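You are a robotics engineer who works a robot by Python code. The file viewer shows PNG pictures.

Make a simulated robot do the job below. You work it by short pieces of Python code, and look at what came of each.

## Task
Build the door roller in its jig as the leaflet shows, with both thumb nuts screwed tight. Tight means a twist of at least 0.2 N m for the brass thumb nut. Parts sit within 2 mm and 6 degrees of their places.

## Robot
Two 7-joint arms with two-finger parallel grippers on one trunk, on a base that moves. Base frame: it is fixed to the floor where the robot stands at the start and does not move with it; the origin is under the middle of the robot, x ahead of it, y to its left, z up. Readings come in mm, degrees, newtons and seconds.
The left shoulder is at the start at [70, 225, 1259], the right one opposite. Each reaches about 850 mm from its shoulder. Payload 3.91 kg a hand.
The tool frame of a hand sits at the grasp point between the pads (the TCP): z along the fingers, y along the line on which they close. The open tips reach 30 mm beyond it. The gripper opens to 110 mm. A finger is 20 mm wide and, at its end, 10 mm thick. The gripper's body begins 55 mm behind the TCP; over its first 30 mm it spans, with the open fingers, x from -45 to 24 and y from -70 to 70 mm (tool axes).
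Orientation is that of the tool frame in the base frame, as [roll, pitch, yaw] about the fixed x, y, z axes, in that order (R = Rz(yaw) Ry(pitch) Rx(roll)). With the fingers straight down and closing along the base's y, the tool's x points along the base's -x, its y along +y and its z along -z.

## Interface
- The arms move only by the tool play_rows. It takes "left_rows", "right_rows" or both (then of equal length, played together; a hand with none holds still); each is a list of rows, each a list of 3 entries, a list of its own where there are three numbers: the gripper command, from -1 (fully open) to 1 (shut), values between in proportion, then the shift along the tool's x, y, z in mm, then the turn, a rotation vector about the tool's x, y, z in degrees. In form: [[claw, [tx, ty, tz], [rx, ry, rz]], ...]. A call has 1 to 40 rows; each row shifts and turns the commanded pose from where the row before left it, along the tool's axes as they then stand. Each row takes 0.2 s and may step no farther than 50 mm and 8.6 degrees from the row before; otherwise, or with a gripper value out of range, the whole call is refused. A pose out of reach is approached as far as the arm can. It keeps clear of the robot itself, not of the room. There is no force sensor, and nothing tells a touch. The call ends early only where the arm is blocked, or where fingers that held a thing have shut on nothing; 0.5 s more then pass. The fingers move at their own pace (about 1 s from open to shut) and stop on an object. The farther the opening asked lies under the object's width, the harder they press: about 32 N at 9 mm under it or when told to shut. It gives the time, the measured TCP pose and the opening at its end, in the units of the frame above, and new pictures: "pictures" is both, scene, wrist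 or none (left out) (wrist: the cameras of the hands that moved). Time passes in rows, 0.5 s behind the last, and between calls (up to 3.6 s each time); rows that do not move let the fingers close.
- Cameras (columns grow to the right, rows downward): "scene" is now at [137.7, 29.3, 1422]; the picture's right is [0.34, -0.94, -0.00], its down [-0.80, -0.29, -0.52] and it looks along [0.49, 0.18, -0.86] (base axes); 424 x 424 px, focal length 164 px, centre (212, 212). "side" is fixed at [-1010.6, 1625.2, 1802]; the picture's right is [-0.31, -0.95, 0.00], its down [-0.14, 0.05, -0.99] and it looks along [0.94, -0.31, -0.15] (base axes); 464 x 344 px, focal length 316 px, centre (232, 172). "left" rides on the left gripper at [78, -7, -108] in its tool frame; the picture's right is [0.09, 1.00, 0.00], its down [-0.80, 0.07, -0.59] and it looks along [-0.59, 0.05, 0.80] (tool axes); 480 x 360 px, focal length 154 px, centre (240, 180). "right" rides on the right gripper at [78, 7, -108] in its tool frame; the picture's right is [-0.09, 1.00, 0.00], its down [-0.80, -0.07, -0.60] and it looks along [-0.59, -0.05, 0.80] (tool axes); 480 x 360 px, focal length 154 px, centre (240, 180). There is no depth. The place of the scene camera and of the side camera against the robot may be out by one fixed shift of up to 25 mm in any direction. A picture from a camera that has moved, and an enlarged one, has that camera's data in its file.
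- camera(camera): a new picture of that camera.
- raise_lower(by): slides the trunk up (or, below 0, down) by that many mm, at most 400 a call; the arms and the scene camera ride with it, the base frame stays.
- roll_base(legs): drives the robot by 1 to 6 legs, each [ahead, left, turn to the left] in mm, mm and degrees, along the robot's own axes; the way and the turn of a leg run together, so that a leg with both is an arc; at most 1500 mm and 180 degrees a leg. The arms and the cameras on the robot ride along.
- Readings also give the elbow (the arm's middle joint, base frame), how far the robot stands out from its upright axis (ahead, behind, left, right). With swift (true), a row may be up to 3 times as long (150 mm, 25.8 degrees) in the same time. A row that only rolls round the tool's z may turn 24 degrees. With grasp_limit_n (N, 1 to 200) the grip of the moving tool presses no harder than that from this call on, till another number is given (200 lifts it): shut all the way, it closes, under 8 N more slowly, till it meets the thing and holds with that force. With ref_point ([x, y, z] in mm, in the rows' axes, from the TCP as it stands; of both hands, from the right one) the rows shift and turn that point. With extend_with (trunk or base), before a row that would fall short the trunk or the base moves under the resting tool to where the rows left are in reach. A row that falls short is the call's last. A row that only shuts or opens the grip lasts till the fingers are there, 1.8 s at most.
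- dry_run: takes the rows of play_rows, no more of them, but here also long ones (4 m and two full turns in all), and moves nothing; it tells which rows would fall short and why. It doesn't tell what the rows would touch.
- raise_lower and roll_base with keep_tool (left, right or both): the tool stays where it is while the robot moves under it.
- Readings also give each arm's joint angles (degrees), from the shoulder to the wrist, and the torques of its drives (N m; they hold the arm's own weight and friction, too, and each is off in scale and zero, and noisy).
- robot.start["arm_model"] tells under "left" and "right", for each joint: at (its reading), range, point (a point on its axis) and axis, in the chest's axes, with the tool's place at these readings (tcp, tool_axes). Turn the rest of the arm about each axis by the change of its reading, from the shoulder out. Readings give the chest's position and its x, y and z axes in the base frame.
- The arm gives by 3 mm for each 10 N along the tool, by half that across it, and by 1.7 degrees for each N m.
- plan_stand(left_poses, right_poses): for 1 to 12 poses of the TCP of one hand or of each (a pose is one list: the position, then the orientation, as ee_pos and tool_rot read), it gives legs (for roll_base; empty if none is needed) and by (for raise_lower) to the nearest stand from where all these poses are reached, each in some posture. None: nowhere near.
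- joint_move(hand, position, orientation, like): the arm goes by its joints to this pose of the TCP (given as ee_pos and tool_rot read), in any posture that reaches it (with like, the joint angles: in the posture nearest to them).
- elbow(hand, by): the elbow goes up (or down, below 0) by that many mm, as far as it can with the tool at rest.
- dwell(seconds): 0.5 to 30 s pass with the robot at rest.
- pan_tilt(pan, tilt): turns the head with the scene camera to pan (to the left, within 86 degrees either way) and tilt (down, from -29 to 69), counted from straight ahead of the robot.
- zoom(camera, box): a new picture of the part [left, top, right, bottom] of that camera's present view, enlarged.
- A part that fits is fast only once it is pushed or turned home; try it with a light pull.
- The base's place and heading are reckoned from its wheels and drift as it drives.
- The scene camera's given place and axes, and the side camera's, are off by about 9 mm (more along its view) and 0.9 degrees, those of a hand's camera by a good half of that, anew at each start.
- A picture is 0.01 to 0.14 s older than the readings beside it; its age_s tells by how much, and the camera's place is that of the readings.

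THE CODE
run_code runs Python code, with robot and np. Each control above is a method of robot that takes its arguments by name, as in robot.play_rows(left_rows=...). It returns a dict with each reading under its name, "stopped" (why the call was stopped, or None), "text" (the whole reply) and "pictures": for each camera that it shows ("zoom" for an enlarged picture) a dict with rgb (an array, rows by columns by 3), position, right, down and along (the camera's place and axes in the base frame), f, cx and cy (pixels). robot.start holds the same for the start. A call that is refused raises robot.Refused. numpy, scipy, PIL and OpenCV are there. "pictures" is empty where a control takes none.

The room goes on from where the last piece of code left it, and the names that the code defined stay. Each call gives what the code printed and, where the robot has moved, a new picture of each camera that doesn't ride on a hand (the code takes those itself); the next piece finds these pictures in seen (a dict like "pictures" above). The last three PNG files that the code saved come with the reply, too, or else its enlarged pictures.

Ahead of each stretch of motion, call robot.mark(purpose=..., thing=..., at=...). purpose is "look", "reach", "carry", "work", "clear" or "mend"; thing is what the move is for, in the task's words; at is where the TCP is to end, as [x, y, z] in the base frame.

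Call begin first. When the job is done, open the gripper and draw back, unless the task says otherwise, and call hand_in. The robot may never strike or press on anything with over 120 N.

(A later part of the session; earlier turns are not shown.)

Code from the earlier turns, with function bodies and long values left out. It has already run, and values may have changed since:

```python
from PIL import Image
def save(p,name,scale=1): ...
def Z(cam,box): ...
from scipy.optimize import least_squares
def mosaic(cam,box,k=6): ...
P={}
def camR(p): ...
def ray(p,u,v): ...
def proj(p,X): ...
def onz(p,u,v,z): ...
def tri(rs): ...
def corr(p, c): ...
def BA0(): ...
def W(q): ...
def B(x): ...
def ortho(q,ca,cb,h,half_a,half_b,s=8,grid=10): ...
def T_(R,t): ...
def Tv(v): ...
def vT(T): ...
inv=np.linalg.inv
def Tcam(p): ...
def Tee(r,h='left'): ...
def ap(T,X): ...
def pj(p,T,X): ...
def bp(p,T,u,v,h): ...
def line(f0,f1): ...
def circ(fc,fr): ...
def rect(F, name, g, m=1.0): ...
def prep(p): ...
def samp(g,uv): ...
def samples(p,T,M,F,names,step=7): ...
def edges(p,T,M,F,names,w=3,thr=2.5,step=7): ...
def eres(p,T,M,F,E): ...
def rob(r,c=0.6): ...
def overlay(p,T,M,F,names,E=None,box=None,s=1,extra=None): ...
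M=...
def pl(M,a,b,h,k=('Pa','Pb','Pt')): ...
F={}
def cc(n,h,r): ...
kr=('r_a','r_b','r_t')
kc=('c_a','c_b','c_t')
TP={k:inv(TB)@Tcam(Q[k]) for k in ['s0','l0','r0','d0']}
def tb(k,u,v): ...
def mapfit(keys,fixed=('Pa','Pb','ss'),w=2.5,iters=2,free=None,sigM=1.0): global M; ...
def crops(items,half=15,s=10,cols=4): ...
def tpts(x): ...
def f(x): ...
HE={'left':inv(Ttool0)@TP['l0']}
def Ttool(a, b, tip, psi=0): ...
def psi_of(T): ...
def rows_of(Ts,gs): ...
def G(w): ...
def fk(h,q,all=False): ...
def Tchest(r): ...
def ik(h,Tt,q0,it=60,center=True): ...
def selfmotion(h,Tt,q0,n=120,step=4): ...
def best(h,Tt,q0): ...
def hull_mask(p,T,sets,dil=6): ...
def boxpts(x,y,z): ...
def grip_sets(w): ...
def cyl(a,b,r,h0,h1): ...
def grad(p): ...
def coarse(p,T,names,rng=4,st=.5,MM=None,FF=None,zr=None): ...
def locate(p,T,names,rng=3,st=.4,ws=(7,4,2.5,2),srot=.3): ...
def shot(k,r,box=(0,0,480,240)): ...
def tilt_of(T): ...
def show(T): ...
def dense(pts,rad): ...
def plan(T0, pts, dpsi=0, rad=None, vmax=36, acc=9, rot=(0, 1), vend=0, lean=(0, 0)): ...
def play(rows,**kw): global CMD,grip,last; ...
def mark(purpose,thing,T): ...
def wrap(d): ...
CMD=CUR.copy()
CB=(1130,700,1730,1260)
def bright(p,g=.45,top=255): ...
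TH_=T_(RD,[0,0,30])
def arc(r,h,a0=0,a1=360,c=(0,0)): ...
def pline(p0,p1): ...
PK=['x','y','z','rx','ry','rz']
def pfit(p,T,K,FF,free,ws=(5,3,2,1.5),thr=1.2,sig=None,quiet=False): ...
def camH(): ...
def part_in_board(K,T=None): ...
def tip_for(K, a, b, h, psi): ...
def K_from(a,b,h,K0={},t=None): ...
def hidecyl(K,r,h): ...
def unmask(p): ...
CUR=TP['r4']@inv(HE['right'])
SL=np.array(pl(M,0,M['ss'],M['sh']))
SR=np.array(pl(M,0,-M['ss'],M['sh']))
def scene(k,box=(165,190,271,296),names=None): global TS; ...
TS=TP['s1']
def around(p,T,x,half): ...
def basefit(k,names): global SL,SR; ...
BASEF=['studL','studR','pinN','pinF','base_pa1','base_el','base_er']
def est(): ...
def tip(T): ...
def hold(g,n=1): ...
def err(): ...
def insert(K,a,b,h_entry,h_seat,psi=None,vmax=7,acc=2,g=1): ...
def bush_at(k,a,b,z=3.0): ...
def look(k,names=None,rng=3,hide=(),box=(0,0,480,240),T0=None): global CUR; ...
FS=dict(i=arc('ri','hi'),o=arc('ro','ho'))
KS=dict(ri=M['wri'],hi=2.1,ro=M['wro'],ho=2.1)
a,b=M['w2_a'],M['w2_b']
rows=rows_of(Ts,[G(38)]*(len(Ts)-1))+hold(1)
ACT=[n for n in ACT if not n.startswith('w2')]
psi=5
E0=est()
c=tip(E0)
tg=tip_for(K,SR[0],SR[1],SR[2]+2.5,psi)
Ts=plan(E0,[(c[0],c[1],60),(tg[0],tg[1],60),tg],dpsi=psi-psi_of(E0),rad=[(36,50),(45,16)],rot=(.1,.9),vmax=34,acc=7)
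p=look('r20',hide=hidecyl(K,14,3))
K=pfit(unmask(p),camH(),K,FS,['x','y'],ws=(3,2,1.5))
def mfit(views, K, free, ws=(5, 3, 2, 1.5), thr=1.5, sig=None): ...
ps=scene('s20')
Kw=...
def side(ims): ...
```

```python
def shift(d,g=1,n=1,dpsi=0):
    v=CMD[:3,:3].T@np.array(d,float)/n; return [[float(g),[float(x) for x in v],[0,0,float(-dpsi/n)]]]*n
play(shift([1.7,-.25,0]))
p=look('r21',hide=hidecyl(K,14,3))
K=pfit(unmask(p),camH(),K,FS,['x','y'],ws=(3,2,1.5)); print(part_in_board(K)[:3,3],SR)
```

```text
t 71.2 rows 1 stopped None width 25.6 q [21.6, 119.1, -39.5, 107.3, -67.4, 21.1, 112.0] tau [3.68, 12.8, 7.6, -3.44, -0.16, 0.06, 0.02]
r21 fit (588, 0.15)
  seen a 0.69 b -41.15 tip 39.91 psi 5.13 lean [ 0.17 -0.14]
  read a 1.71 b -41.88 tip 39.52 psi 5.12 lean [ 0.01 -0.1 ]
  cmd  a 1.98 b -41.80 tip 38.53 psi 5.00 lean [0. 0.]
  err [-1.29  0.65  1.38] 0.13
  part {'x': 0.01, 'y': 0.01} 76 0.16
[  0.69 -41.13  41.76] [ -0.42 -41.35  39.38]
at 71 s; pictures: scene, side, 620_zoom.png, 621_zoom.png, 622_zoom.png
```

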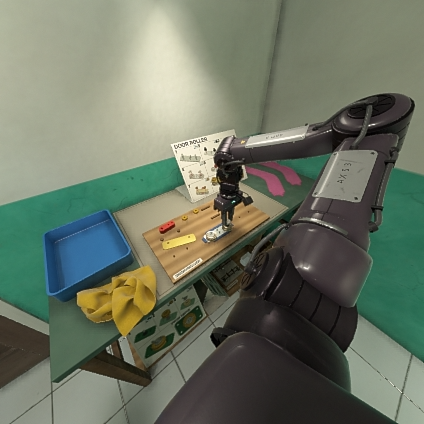

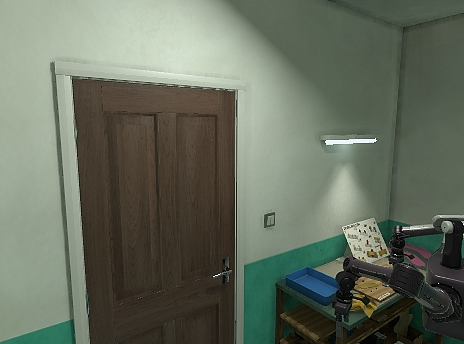

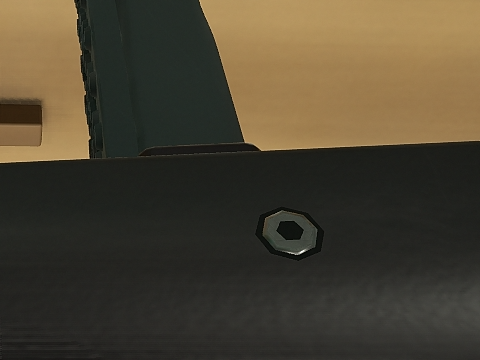

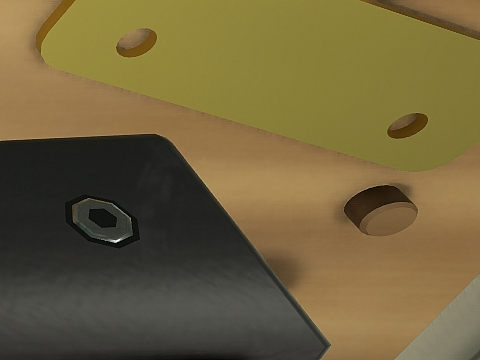

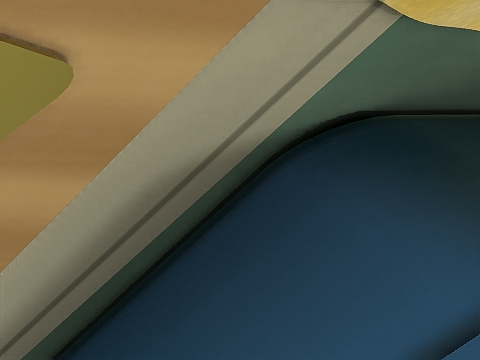

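```python
for k in P:
    if k[0]=='r' and 'cmd' in P[k]:
        r=P[k]['r']; T=TP[k]@inv(HE['right']); print(k,r['clock'],tip(T)-tip(P[k]['cmd']),tip(T).round(0),r['chest position'],np.array(r['chest axes'][2][:2])*1000,r['trunk travel left (down, up)'][0])
ERR=np.array([-1.1,.55,1.5])
Ts,rows=insert(K,SR[0],SR[1],SR[2]+1.6,22.3,vmax=5,acc=1.5)
mark('carry','second white washer onto the right stud',Ts[-1]); play(rows)
p=look('r22',hide=hidecyl(K,14,3))
K2=pfit(unmask(p),camH(),K,{'o':FS['o']},['x','y','z','rx','ry'],ws=(3,2,1.5)); print(part_in_board(K2)[:3,3]); basefit('r22',BASEF)
overlay(bright(p,.8),TP['r22'],M,F,ACT+BASEF,box=(1000,600,2200,1260),s=1.3).save('a.png')
```

```text
r2 9.9 [0.13 1.03 1.57] [-34. 201.  30.] [-132.7, 290.6, 1128.1] [2.7 1.8] -624.0
r3 11.7 [-0.42  0.26  1.16] [-35. 199.   6.] [-132.7, 290.6, 1128.1] [2.7 1.8] -624.0
r4 14.2 [-0.46 -0.24  1.95] [-2. 41. 50.] [-133.9, 290.8, 1129.3] [2.7 1.2] -624.0
r5 15.6 [-1.36 -0.7   0.6 ] [-2. 41. 35.] [-133.9, 291.0, 1129.3] [2.7 1.3] -624.0
r6 17.2 [-0.04 -0.66  0.91] [ 0. 42.  9.] [-133.9, 290.8, 1129.3] [2.7 1.2] -624.0
r7 22.6 [-1.2   0.38  1.9 ] [  50. -173.    8.] [-133.4, 290.3, 1129.1] [3.1 0.7] -624.0
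r8 24.9 [-0.35 -0.53  2.24] [ -1. -42.  51.] [-134.3, 289.8, 1127.9] [2.7 0.8] -624.0
r9 27.0 [-0.73  0.44  2.27] [ -1. -41.  11.] [-134.1, 289.7, 1127.9] [2.9 0.8] -624.0
r10 31.7 [-0.5   0.87  1.75] [ -15. -121.    2.] [-134.4, 289.6, 1127.9] [2.6 0.7] -624.0
r11 34.4 [-0.74  0.46  0.79] [ -0. -41.  25.] [-134.2, 289.9, 1127.8] [2.8 0.9] -624.0
r12 35.6 [-0.64  0.5   1.79] [ -0. -41.   7.] [-134.1, 289.8, 1127.8] [2.8 0.9] -624.0
r13 40.6 [-1.31  1.26  1.82] [102.  18.   2.] [-133.7, 289.9, 1129.0] [3.1 1.5] -624.0
r14 43.1 [-1.51 -0.75  1.42] [-1. 42. 27.] [-134.0, 289.5, 1129.2] [2.8 1.1] -624.0
r15 44.5 [-0.55 -1.14  1.78] [ 1. 42.  8.] [-133.9, 289.6, 1129.2] [2.9 1.1] -624.0
r16 48.9 [-0.68  0.65  2.21] [ 117. -135.    9.] [-133.3, 289.4, 1128.7] [3.4 1. ] -624.0
r17 51.9 [-1.62 -0.    1.36] [ 0. 43. 40.] [-133.6, 290.8, 1130.4] [2.8 1.1] -624.0
r18 53.7 [-0.63  0.04  1.98] [ 2. 43. 22.] [-133.8, 290.4, 1130.4] [2.6 0.9] -624.0
r19 59.6 [-1.15 -0.17  1.36] [ 117. -195.    8.] [-132.8, 290.8, 1128.5] [3.3 1. ] -624.0
r20 70.6 [-2.56  0.47  0.61] [ -2. -41.  39.] [-133.1, 289.3, 1128.2] [2.9 0.9] -624.0
r21 71.2 [-1.29  0.65  1.38] [  1. -41.  40.] [-133.1, 289.3, 1128.2] [2.9 0.9] -624.0
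t 72.8 rows 8 stopped None width 25.6 q [21.3, 117.5, -41.5, 107.3, -65.5, 19.0, 112.4] tau [3.62, 12.33, 7.22, -3.67, 0.17, -0.02, 0.01]
r22 fit (520, 0.15)
  seen a -0.50 b -40.69 tip 21.26 psi 5.13 lean [ 0.14 -0.16]
  read a 0.73 b -41.67 tip 20.92 psi 5.12 lean [ 0.01 -0.1 ]
  cmd  a 0.67 b -41.92 tip 18.95 psi 5.00 lean [0. 0.]
  err [-1.17  1.23  2.31] 0.13
  part {'x': 0.23, 'y': -0.03, 'z': 1.4, 'rx': 0.04, 'ry': 0.18} 40 0.1
[ -0.27 -40.7   22.66]
  part {'Pa': -0.01, 'Pb': 0.54, 'Pt': -0.63} 74 0.14
  studs [ 0.45 42.44 39.38] [ -0.47 -41.36  39.38]
at 73 s; pictures: scene, side, a.png
```

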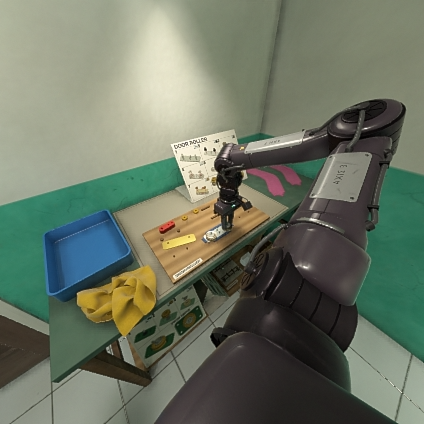

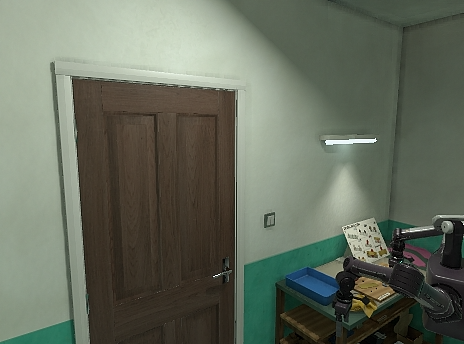

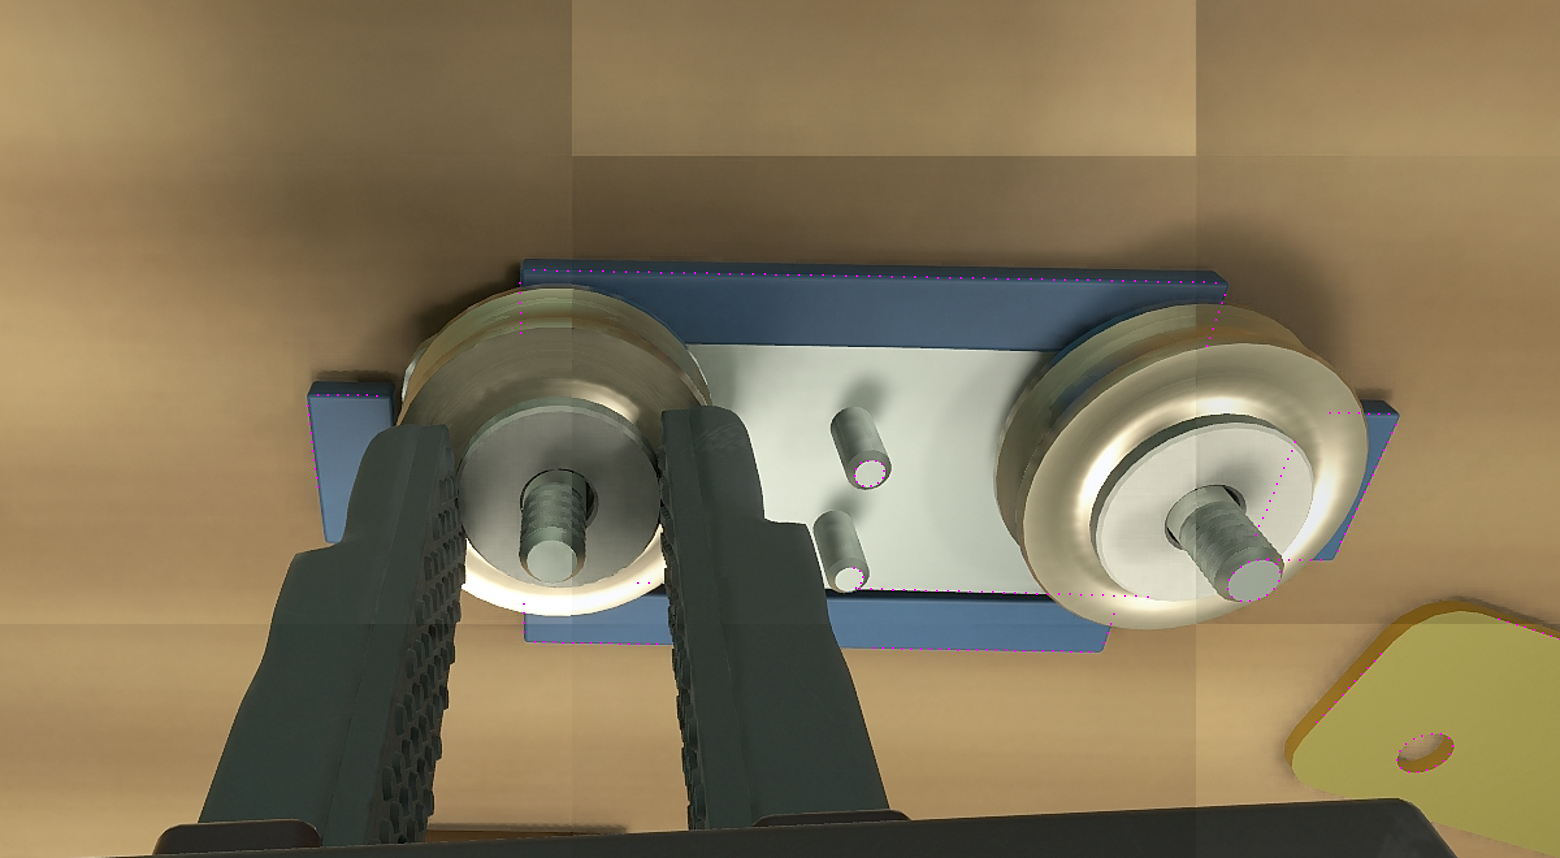

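```python
MM=dict(M)
FF={n:F[n] for n in ['jF_f','jF_l','jF_r']}
MM=mfit([(P[k],TP[k],FF) for k in ['r2','r4','r8','r9','r10','r13','r1']],MM,['jh','jfa1','jb0','jb1'],ws=(4,3,2))
FF={n:F[n] for n in ['jN_n','jN_l','jN_r']}
MM=mfit([(P[k],TP[k],FF) for k in ['r2','r4','r8','r9','r10']],dict(M),['jh','jna0','jb0','jb1'],ws=(4,3,2))
side([overlay(bright(P['r3'],.7),TP['r3'],M,F,[],box=around(P['r3'],TP['r3'],(28,46,4),110),s=3.5),overlay(bright(P['r10'],.7),TP['r10'],M,F,[],box=around(P['r10'],TP['r10'],(28,-46,4),110),s=3.5)]).save('a.png')
save(bright(Z('scene',[152,213,182,243]),.7),'b.png',2)
```

```text
part {'jh': 5.14, 'jfa1': 37.42, 'jb0': -46.31, 'jb1': 46.33} 370 0.19
  part {'jh': 5.31, 'jna0': -23.45, 'jb0': -46.31, 'jb1': 46.16} 387 0.24
at 73 s; pictures: a.png, b.png
```

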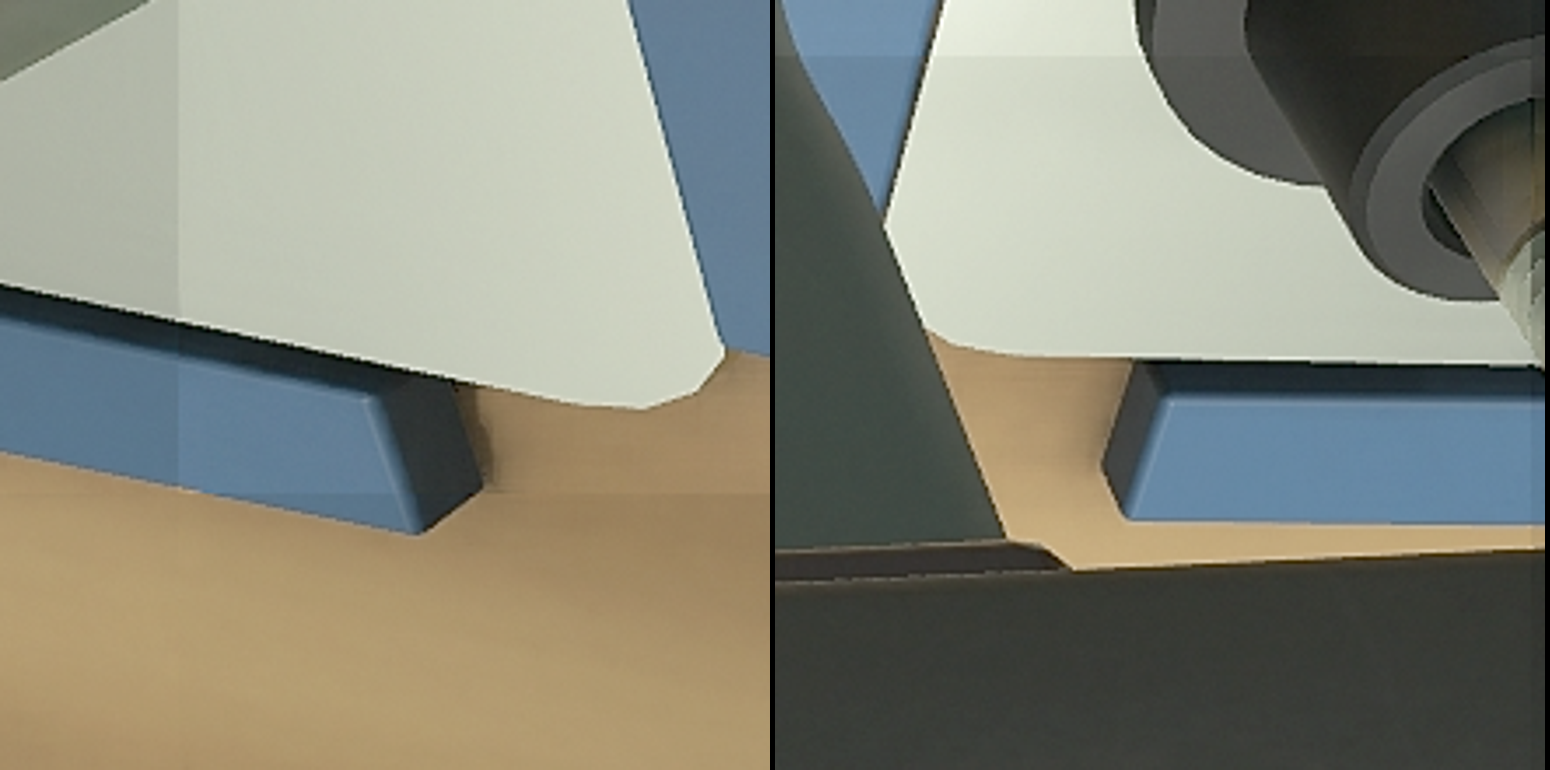

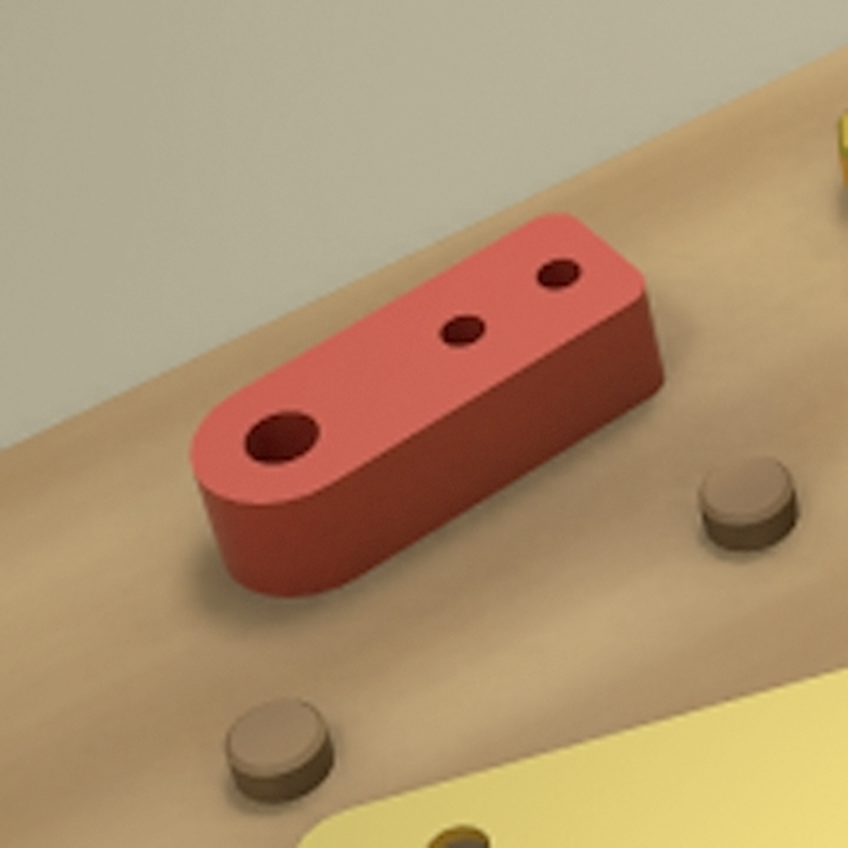

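```python
mark('clear','second white washer',CUR); play(hold(G(38)))
OCC=[cyl(0,42,22.5,6,20.5),cyl(0,-42,22.5,6,20.5)]
ERR=np.array([-1.0,.9,1.7]); EPSI=.1
E0=est(); c=tip(E0); a,b,_=pl(M,31,0,0,kr)
Ts=plan(E0,[(c[0],c[1],64),(a,b,60),(a,b,6.5)],dpsi=M['r_t']-psi_of(E0),rad=[(17,30),(60,30)],rot=(.06,.9),acc=8)
rows=rows_of(Ts,[G(38)]*3+[G(42)]*(len(Ts)-4))+hold(1); d=robot.dry_run(right_rows=rows)['text']; print(d,len(rows))
assert d.startswith('every')
mark('reach','red hanger',Ts[-1]); play(rows)
ACT=[n for n in ACT if not n.startswith('red')]
p=look('r23')
FR=dict(e=arc('rr','rh'),m=arc('rr','rh',c=(M['rs'],0)),b=arc('rR','rh',c=(M['rs2'],0)),sl=pline((-4,M['rw'],'rh'),(18,M['rw'],'rh')),sr=pline((-4,-M['rw'],'rh'),(18,-M['rw'],'rh')),end=pline((M['re'],-8,'rh'),(M['re'],8,'rh')),endb=pline((M['re'],-8,'h0'),(M['re'],8,'h0')))
KR=dict(rr=M['rr'],rR=M['rR'],rh=M['rh'],h0=.1)
K=K_from(M['r_a'],M['r_b'],0,KR,M['r_t']); print({n:round(float(K[n]),2) for n in PK}); K['y']=0;K['rz']=0
K=pfit(unmask(p),camH(),K,FR,['x','y','rz'],ws=(5,3,2)); K2=pfit(unmask(p),camH(),K,FR,PK,ws=(2,1.5))
overlay(bright(p,.8),camH(),K,FR,list(FR),box=(1130,600,1730,1260),s=1.6).save('a.png')
```

```text
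t 73.8 rows 1 stopped None width 37.8 q [21.3, 117.5, -41.6, 107.2, -65.4, 19.1, 112.2] tau [3.44, 12.41, 6.81, -2.61, 0.04, 0.08, -0.11]
every row is in reach 21
t 79.2 rows 21 stopped None width 25.0 q [-48.9, 137.3, 19.6, 84.8, -52.4, 32.3, 49.1] tau [13.35, 5.97, 5.93, -5.33, -0.04, -0.01, 0.01]
r23 fit (571, 0.22)
  seen a 157.27 b 160.12 tip 7.14 psi 96.29 lean [-0.19  0.32]
  read a 157.71 b 161.03 tip 7.52 psi 96.32 lean [-0.22  0.18]
  cmd  a 158.71 b 159.00 tip 4.80 psi 96.23 lean [0. 0.]
  err [-1.44  1.13  2.34] 0.06
{'x': -31.0, 'y': -0.13, 'z': -6.96, 'rx': 0.0, 'ry': 0.0, 'rz': 0.04}
  part {'x': -30.87, 'y': 0.0, 'rz': 0.01} 184 0.28
  part {'x': -30.8, 'y': 0.02, 'z': -7.07, 'rx': 0.06, 'ry': -0.09, 'rz': 0.03} 176 0.22
at 79 s; pictures: scene, side, a.png
```

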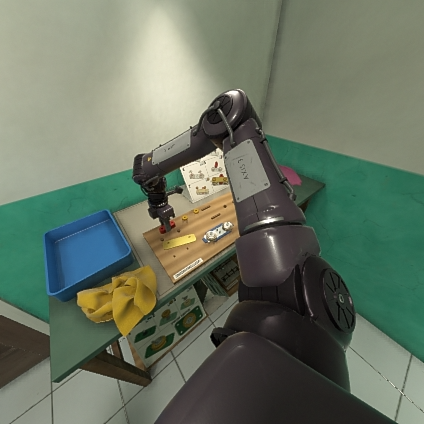

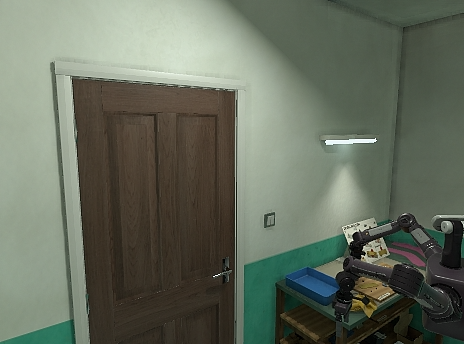

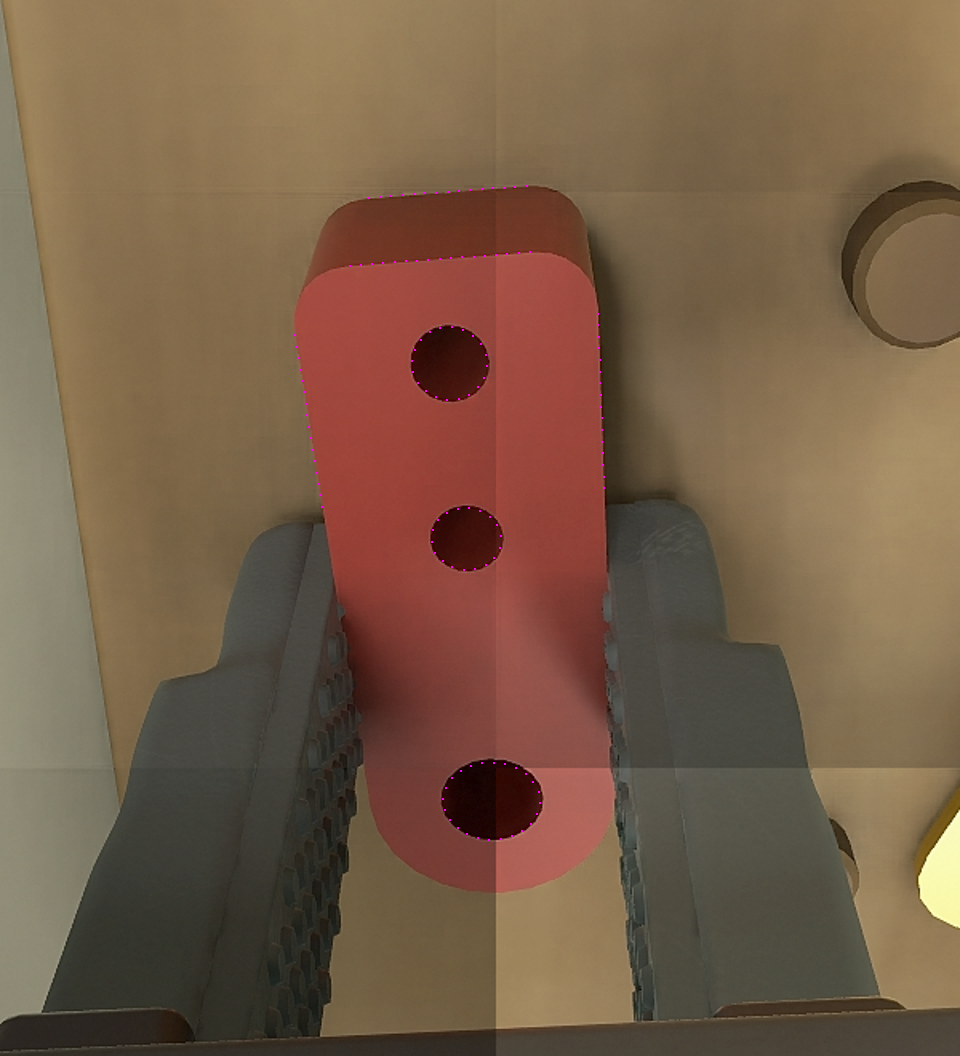

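```python
PN=np.array(pl(M,M['pinNa'],0,M['pinh'])); psi=M['Pt']-K['rz']
ERR=np.array([-1.1,.4,1.6]); E0=est(); c=tip(E0); tg=tip_for(K,PN[0],PN[1],PN[2]+2.8,psi)
Ts=plan(E0,[(c[0],c[1],64),(tg[0],tg[1],64),tg],dpsi=psi-psi_of(E0),rad=[(40,50),(35,16)],rot=(.06,.85),vmax=34,acc=6)
rows=rows_of(Ts,[1]*(len(Ts)-1)); print(robot.dry_run(right_rows=rows)['text'])
mark('carry','red hanger onto the two pins',Ts[-1]); play(rows)
def hidebox(K,x,y,z): return [ap(TH_@Tv(np.array([K[n] for n in PK])),boxpts(x,y,z))]
p=look('r24',hide=hidebox(K,(-9.5,61),(-13,13),(0,20.5)))
K=pfit(unmask(p),camH(),K,FR,['x','y','rz'],ws=(3,2,1.5)); K2=pfit(unmask(p),camH(),K,FR,PK,ws=(2,1.5)); print(vT(part_in_board(K))); basefit('r24',['studL','studR'])
PN=np.array(pl(M,M['pinNa'],0,M['pinh'])); print(PN)
overlay(bright(p,.8),TP['r24'],M,F,ACT+BASEF,box=(800,400,2000,1260),s=1.3).save('a.png')
```

```text
every row is in reach
t 84.0 rows 21 stopped None width 25.0 q [5.3, 117.0, -24.5, 105.9, -64.8, 21.0, 125.0] tau [5.14, 12.9, 7.38, -4.17, 0.12, 0.05, -0.07]
r24 fit (696, 0.16)
  seen a 29.38 b 0.02 tip 27.02 psi -0.76 lean [-0.07  0.11]
  read a 29.47 b -1.05 tip 27.22 psi -0.78 lean [-0.1  0.1]
  cmd  a 30.68 b 0.03 tip 25.57 psi -0.75 lean [0. 0.]
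  err [-1.3  -0.    1.44] -0.02
  part {'x': -30.87, 'y': 0.01, 'rz': -0.02} 177 0.35
  part {'x': -30.78, 'y': 0.11, 'z': -7.13, 'rx': 0.32, 'ry': -0.1, 'rz': -0.06} 179 0.3
[-1.5   0.46 20.1   0.11  0.07 -0.78]
  part {'Pa': -0.02, 'Pb': 0.55, 'Pt': -0.69} 65 0.2
  studs [ 0.48 42.45 39.38] [ -0.53 -41.35  39.38]
[-1.02  0.56 17.41]
at 84 s; pictures: scene, side, a.png
```

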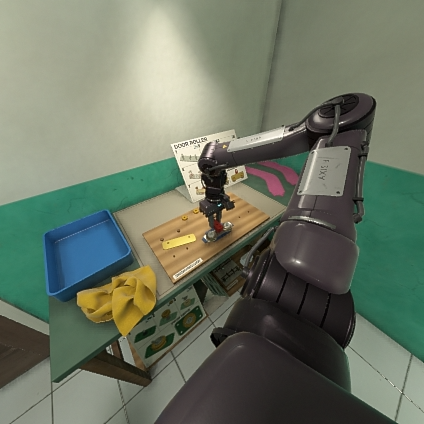

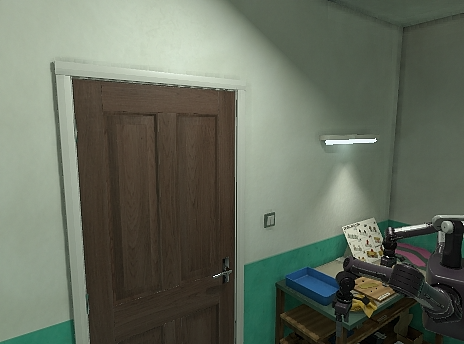

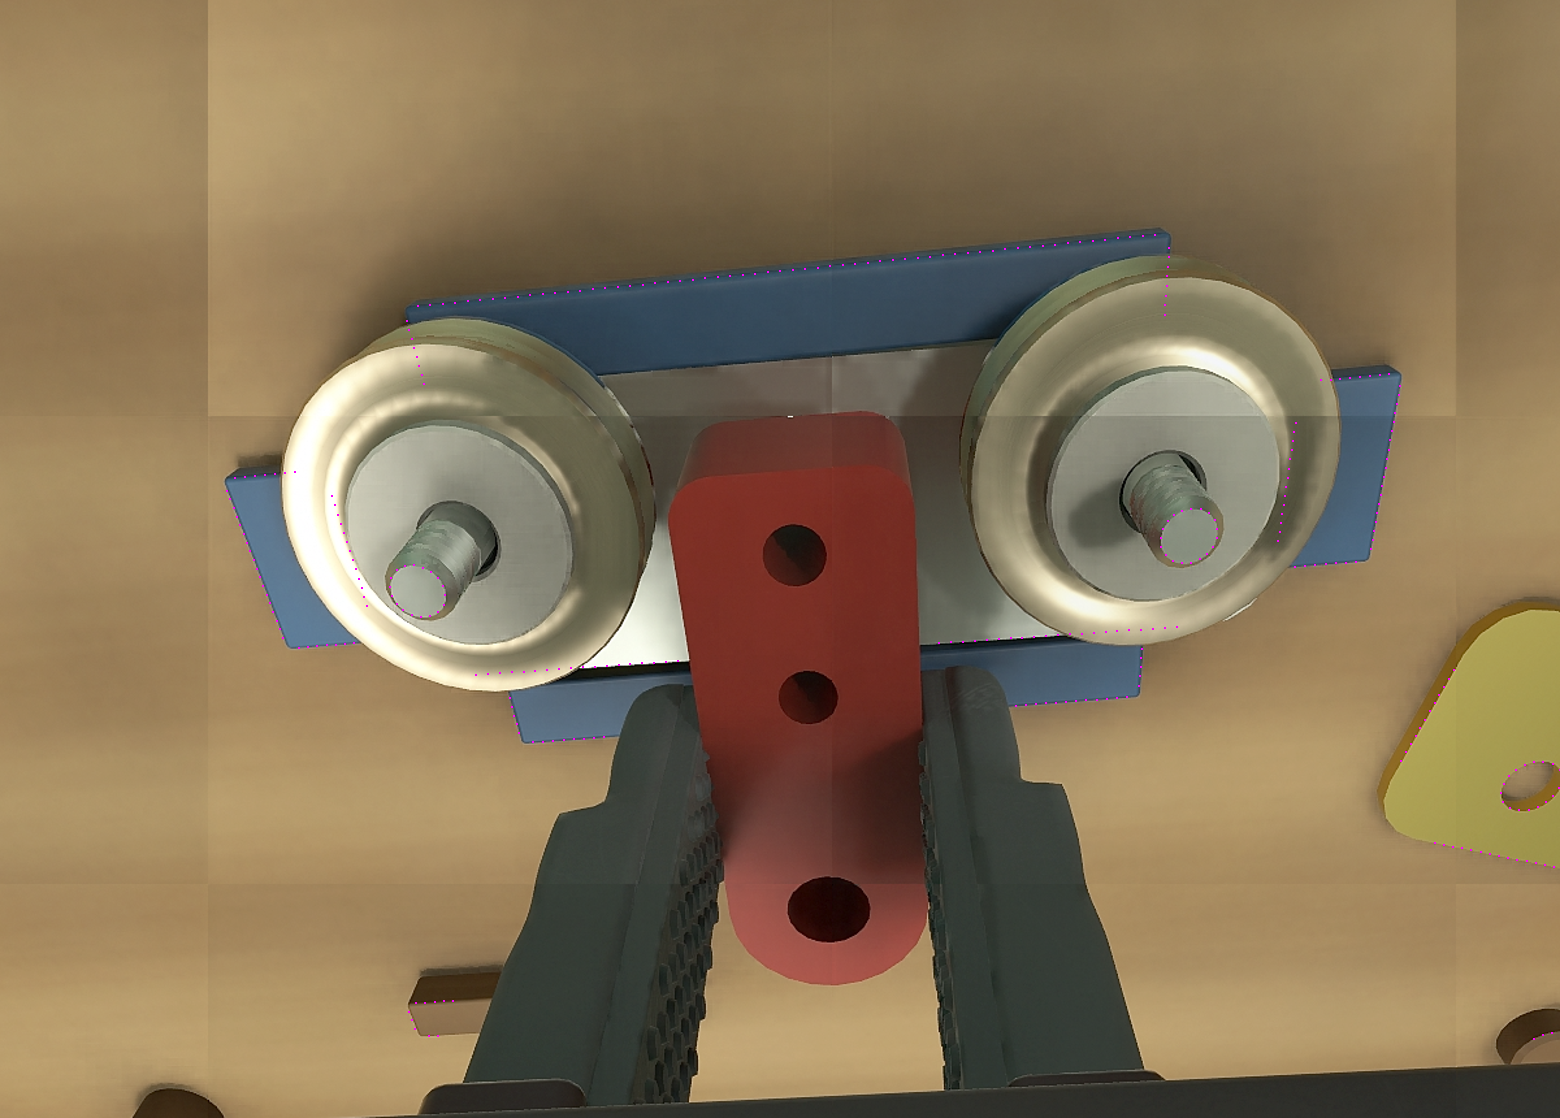

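```python
ERR=np.array([-1.1,.05,1.6])
Ts,rows=insert(K,PN[0],PN[1],PN[2]+1.8,4.4,vmax=3.5,acc=1.5)
mark('carry','red hanger onto the two pins',Ts[-1]); play(rows)
p=look('r25',hide=hidebox(K,(-9.5,61),(-13,13),(0,20.5)))
K2=pfit(unmask(p),camH(),K,FR,PK,ws=(4,3,2,1.5)); print(vT(part_in_board(K2))); basefit('r25',['studL','studR'])
overlay(bright(p,.8),TP['r25'],M,F,ACT+BASEF,box=(800,400,2000,1260),s=1.3).save('a.png')
save(Z('scene',[195,210,240,255]),'b.png',2)
```

```text
t 85.4 rows 7 stopped None width 25.0 q [4.1, 115.4, -24.7, 105.7, -63.8, 19.2, 125.1] tau [6.36, 13.06, 7.55, -3.05, 0.07, 0.03, -0.07]
r25 fit (698, 0.17)
  seen a 29.62 b 0.70 tip 12.57 psi -0.71 lean [-0.05  0.11]
  read a 29.29 b 0.03 tip 12.12 psi -0.68 lean [-0.3  0.1]
  cmd  a 30.94 b 0.16 tip 9.76 psi -0.75 lean [0. 0.]
  err [-1.32  0.55  2.81] 0.03
  part {'x': -30.83, 'y': 0.05, 'z': -7.03, 'rx': 0.17, 'ry': -0.07, 'rz': 0.05} 177 0.27
[-1.21  1.15  5.57  0.29 -0.02 -0.67]
  part {'Pa': 0.0, 'Pb': 0.53, 'Pt': -0.67} 69 0.21
  studs [ 0.49 42.43 39.38] [ -0.49 -41.37  39.38]
at 85 s; pictures: scene, side, a.png, b.png
```

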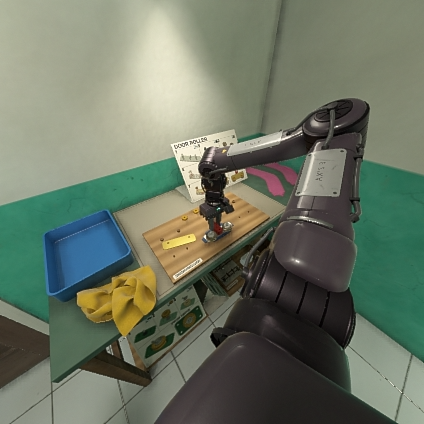

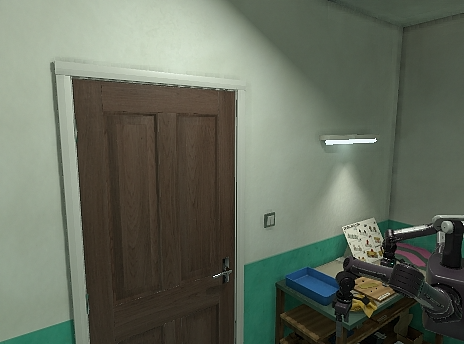

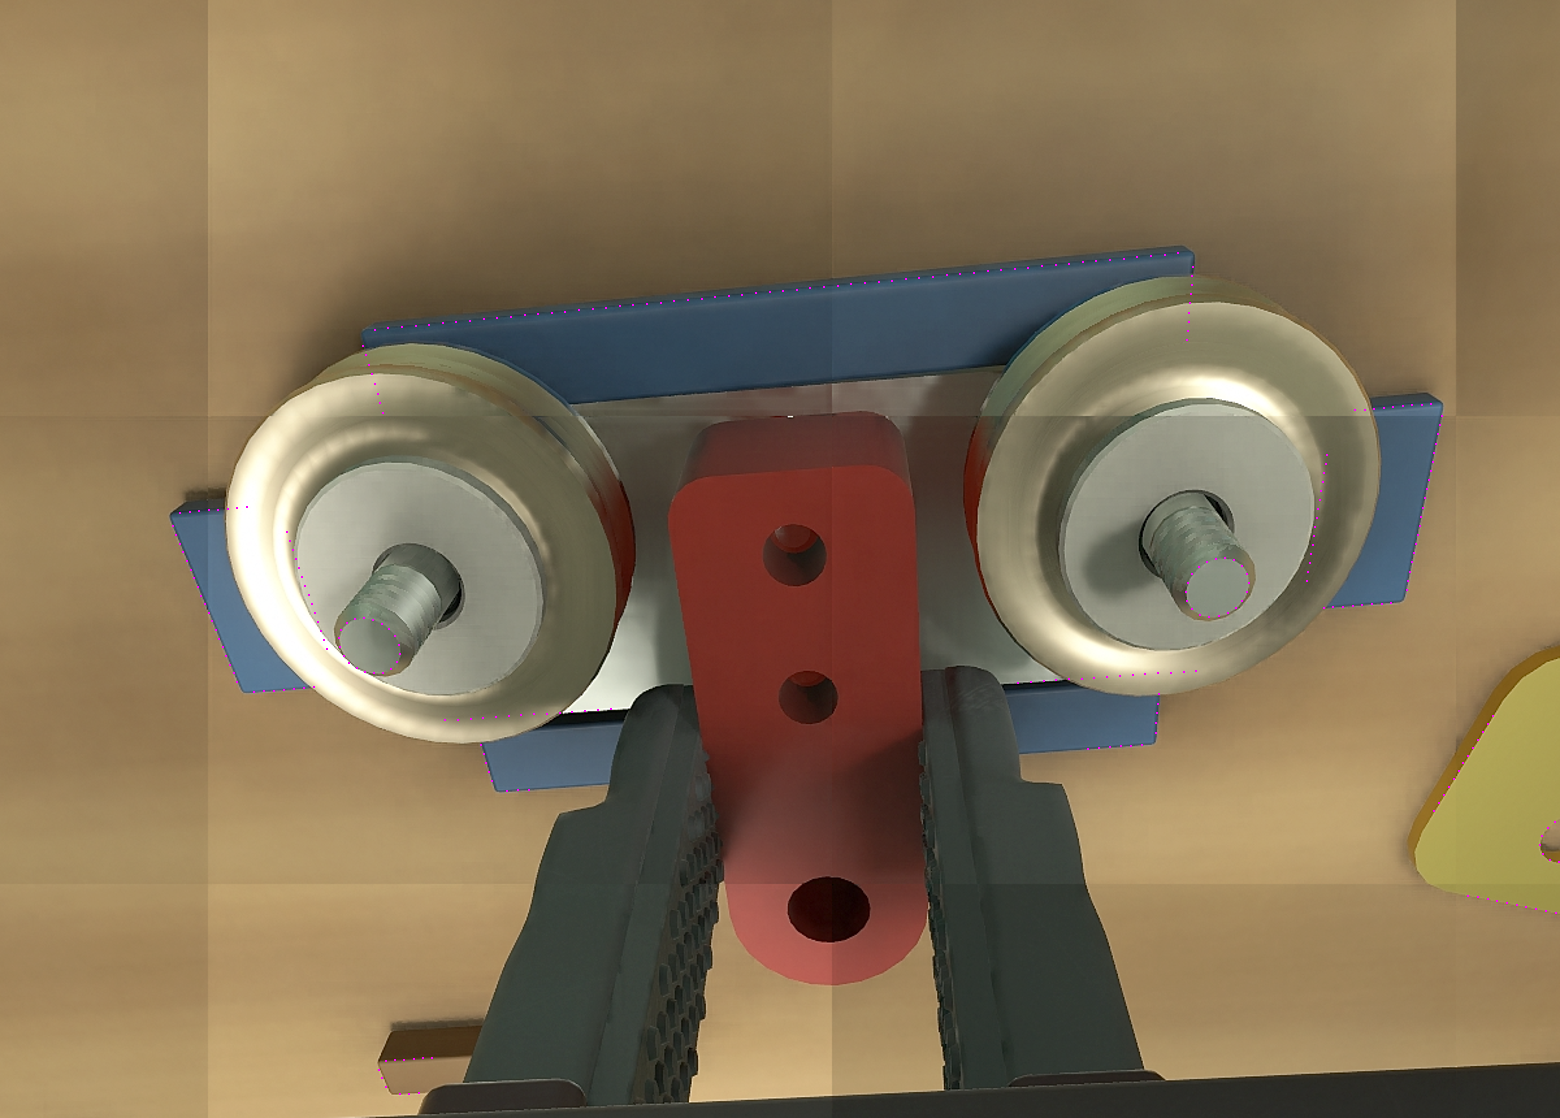

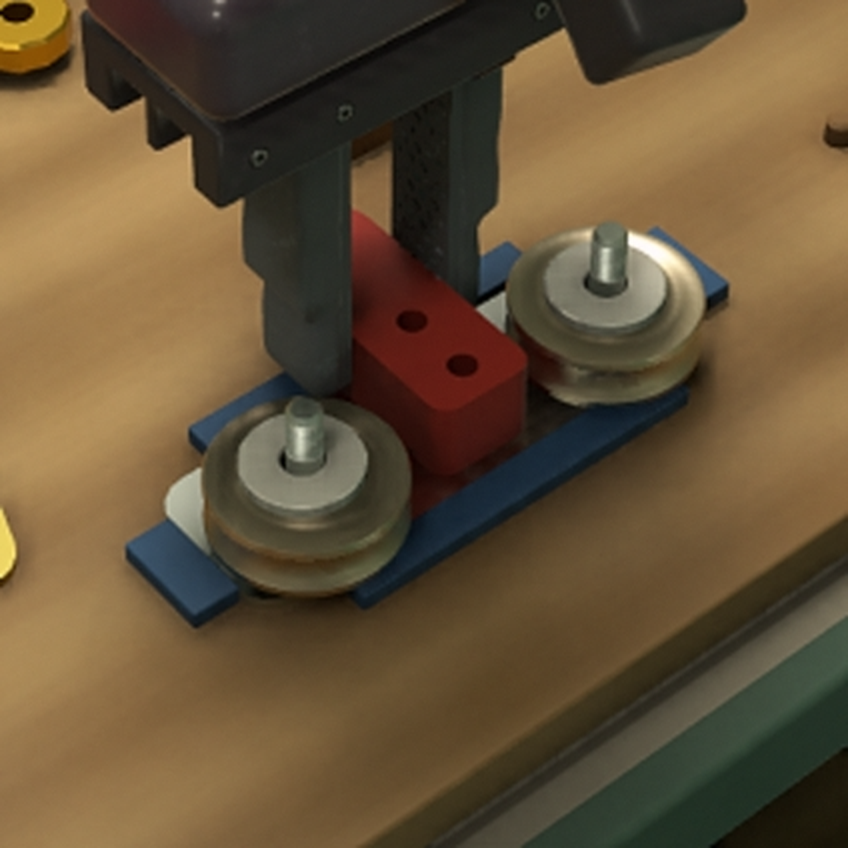

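```python
KRheld=dict(K)
mark('clear','red hanger',CUR); play(hold(G(33)))
OCC.append(boxpts((-11,61),(-14,14),(3,26)))
ERR=np.array([-1.0,.8,1.95]); EPSI=.05
E0=est(); c=tip(E0); a,b,_=pl(M,7,0,0,kc)
Ts=plan(E0,[(c[0],c[1],58),(a,b,52),(a,b,.4)],dpsi=M['c_t']-90-psi_of(E0),rad=[(18,30),(50,32)],rot=(.1,.88),acc=6)
rows=rows_of(Ts,[G(33)]*3+[G(52)]*(len(Ts)-4))+hold(G(52))+hold(1); d=robot.dry_run(right_rows=rows)['text']; print(d,len(rows))
for T in Ts[:7]: print(show(T))
assert d.startswith('every')
mark('reach','yellow cover plate',Ts[-1]); play(rows)
ACT=[n for n in ACT if not n.startswith('cov')]
p=look('r26')
FC=dict(hl=arc('cr','ch',c=(0,M['ss'])),hr=arc('cr','ch',c=(0,-M['ss'])),e0=pline((M['pa0'],-52,'ch'),(M['pa0'],52,'ch')),e1=pline((M['pa1'],-52,'ch'),(M['pa1'],52,'ch')),el=pline((-1,M['pbw'],'ch'),(16,M['pbw'],'ch')),er=pline((-1,-M['pbw'],'ch'),(16,-M['pbw'],'ch')))
KC=dict(cr=M['cr'],ch=M['ch'])
K=K_from(M['c_a'],M['c_b'],0,KC,M['c_t']); print({n:round(float(K[n]),2) for n in PK}); K['y']=-7;K['rz']=90
K=pfit(unmask(p),camH(),K,FC,['x','y','rz'],ws=(5,3,2)); K2=pfit(unmask(p),camH(),K,FC,PK,ws=(2,1.5))
overlay(bright(p,.9),camH(),K,FC,list(FC),box=(700,0,2300,1260),s=.9).save('a.png')
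ps=scene('s26')
FRs={n:FR[n] for n in ('e','m','b','end')}; FRs.update(sl=pline((-4,M['rw'],'rh'),(45,M['rw'],'rh')),sr=pline((-4,-M['rw'],'rh'),(45,-M['rw'],'rh')))
Kh=pfit(ps,TS,{**KR,'x':-1,'y':.6,'z':4.5,'rx':0,'ry':0,'rz':-.7},FRs,['x','y','z','ry','rz'],ws=(4,3,2),sig=dict(x=.3,y=.3,rz=1))
overlay(ps,TS,Kh,FRs,list(FRs),box=around(ps,TS,(10,0,20),150),s=3).save('b.png')
```

```text
t 86.2 rows 1 stopped None width 33.1 q [4.0, 115.4, -24.6, 105.5, -63.9, 19.3, 125.0] tau [5.8, 13.1, 7.56, -3.81, -0.07, -0.02, -0.06]
every row is in reach 20
a 29.94 b 0.96 tip 11.71 psi -0.70 lean [0. 0.]
a 29.94 b 0.96 tip 15.19 psi -0.70 lean [-0.  0.]
a 29.94 b 0.96 tip 24.46 psi -0.70 lean [-0.  0.]
a 29.94 b 0.96 tip 39.46 psi -0.53 lean [-0.  0.]
a 31.69 b 8.36 tip 53.27 psi 2.25 lean [-0.  0.]
a 35.05 b 22.55 tip 56.78 psi 7.30 lean [-0.  0.]
a 38.42 b 36.82 tip 56.56 psi 13.97 lean [-0.  0.]
t 91.0 rows 20 stopped None width 39.1 q [-31.5, 131.4, 6.9, 108.8, -49.0, 22.8, 80.3] tau [9.17, 7.3, 5.18, -4.81, -0.22, -0.26, -0.04]
r26 fit (426, 0.23)
  seen a 64.68 b 150.37 tip 1.68 psi 72.39 lean [0.12 0.11]
  read a 64.72 b 149.74 tip 1.92 psi 72.32 lean [0.13 0.06]
  cmd  a 66.45 b 149.80 tip -1.55 psi 72.25 lean [0. 0.]
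  err [-1.77  0.57  3.23] 0.13
{'x': 0.42, 'y': -7.53, 'z': -1.69, 'rx': 0.0, 'ry': 0.0, 'rz': 89.92}
  part {'x': 0.43, 'y': -6.99, 'rz': 89.94} 196 0.21
  part {'x': 0.42, 'y': -7.01, 'z': -1.72, 'rx': -0.14, 'ry': 0.38, 'rz': 89.93} 197 0.17
s26 (385, 0.11)
  part {'x': -0.93, 'y': 0.77, 'z': 3.51, 'ry': -3.22, 'rz': -0.52} 78 0.16
at 91 s; pictures: scene, side, a.png, b.png
```

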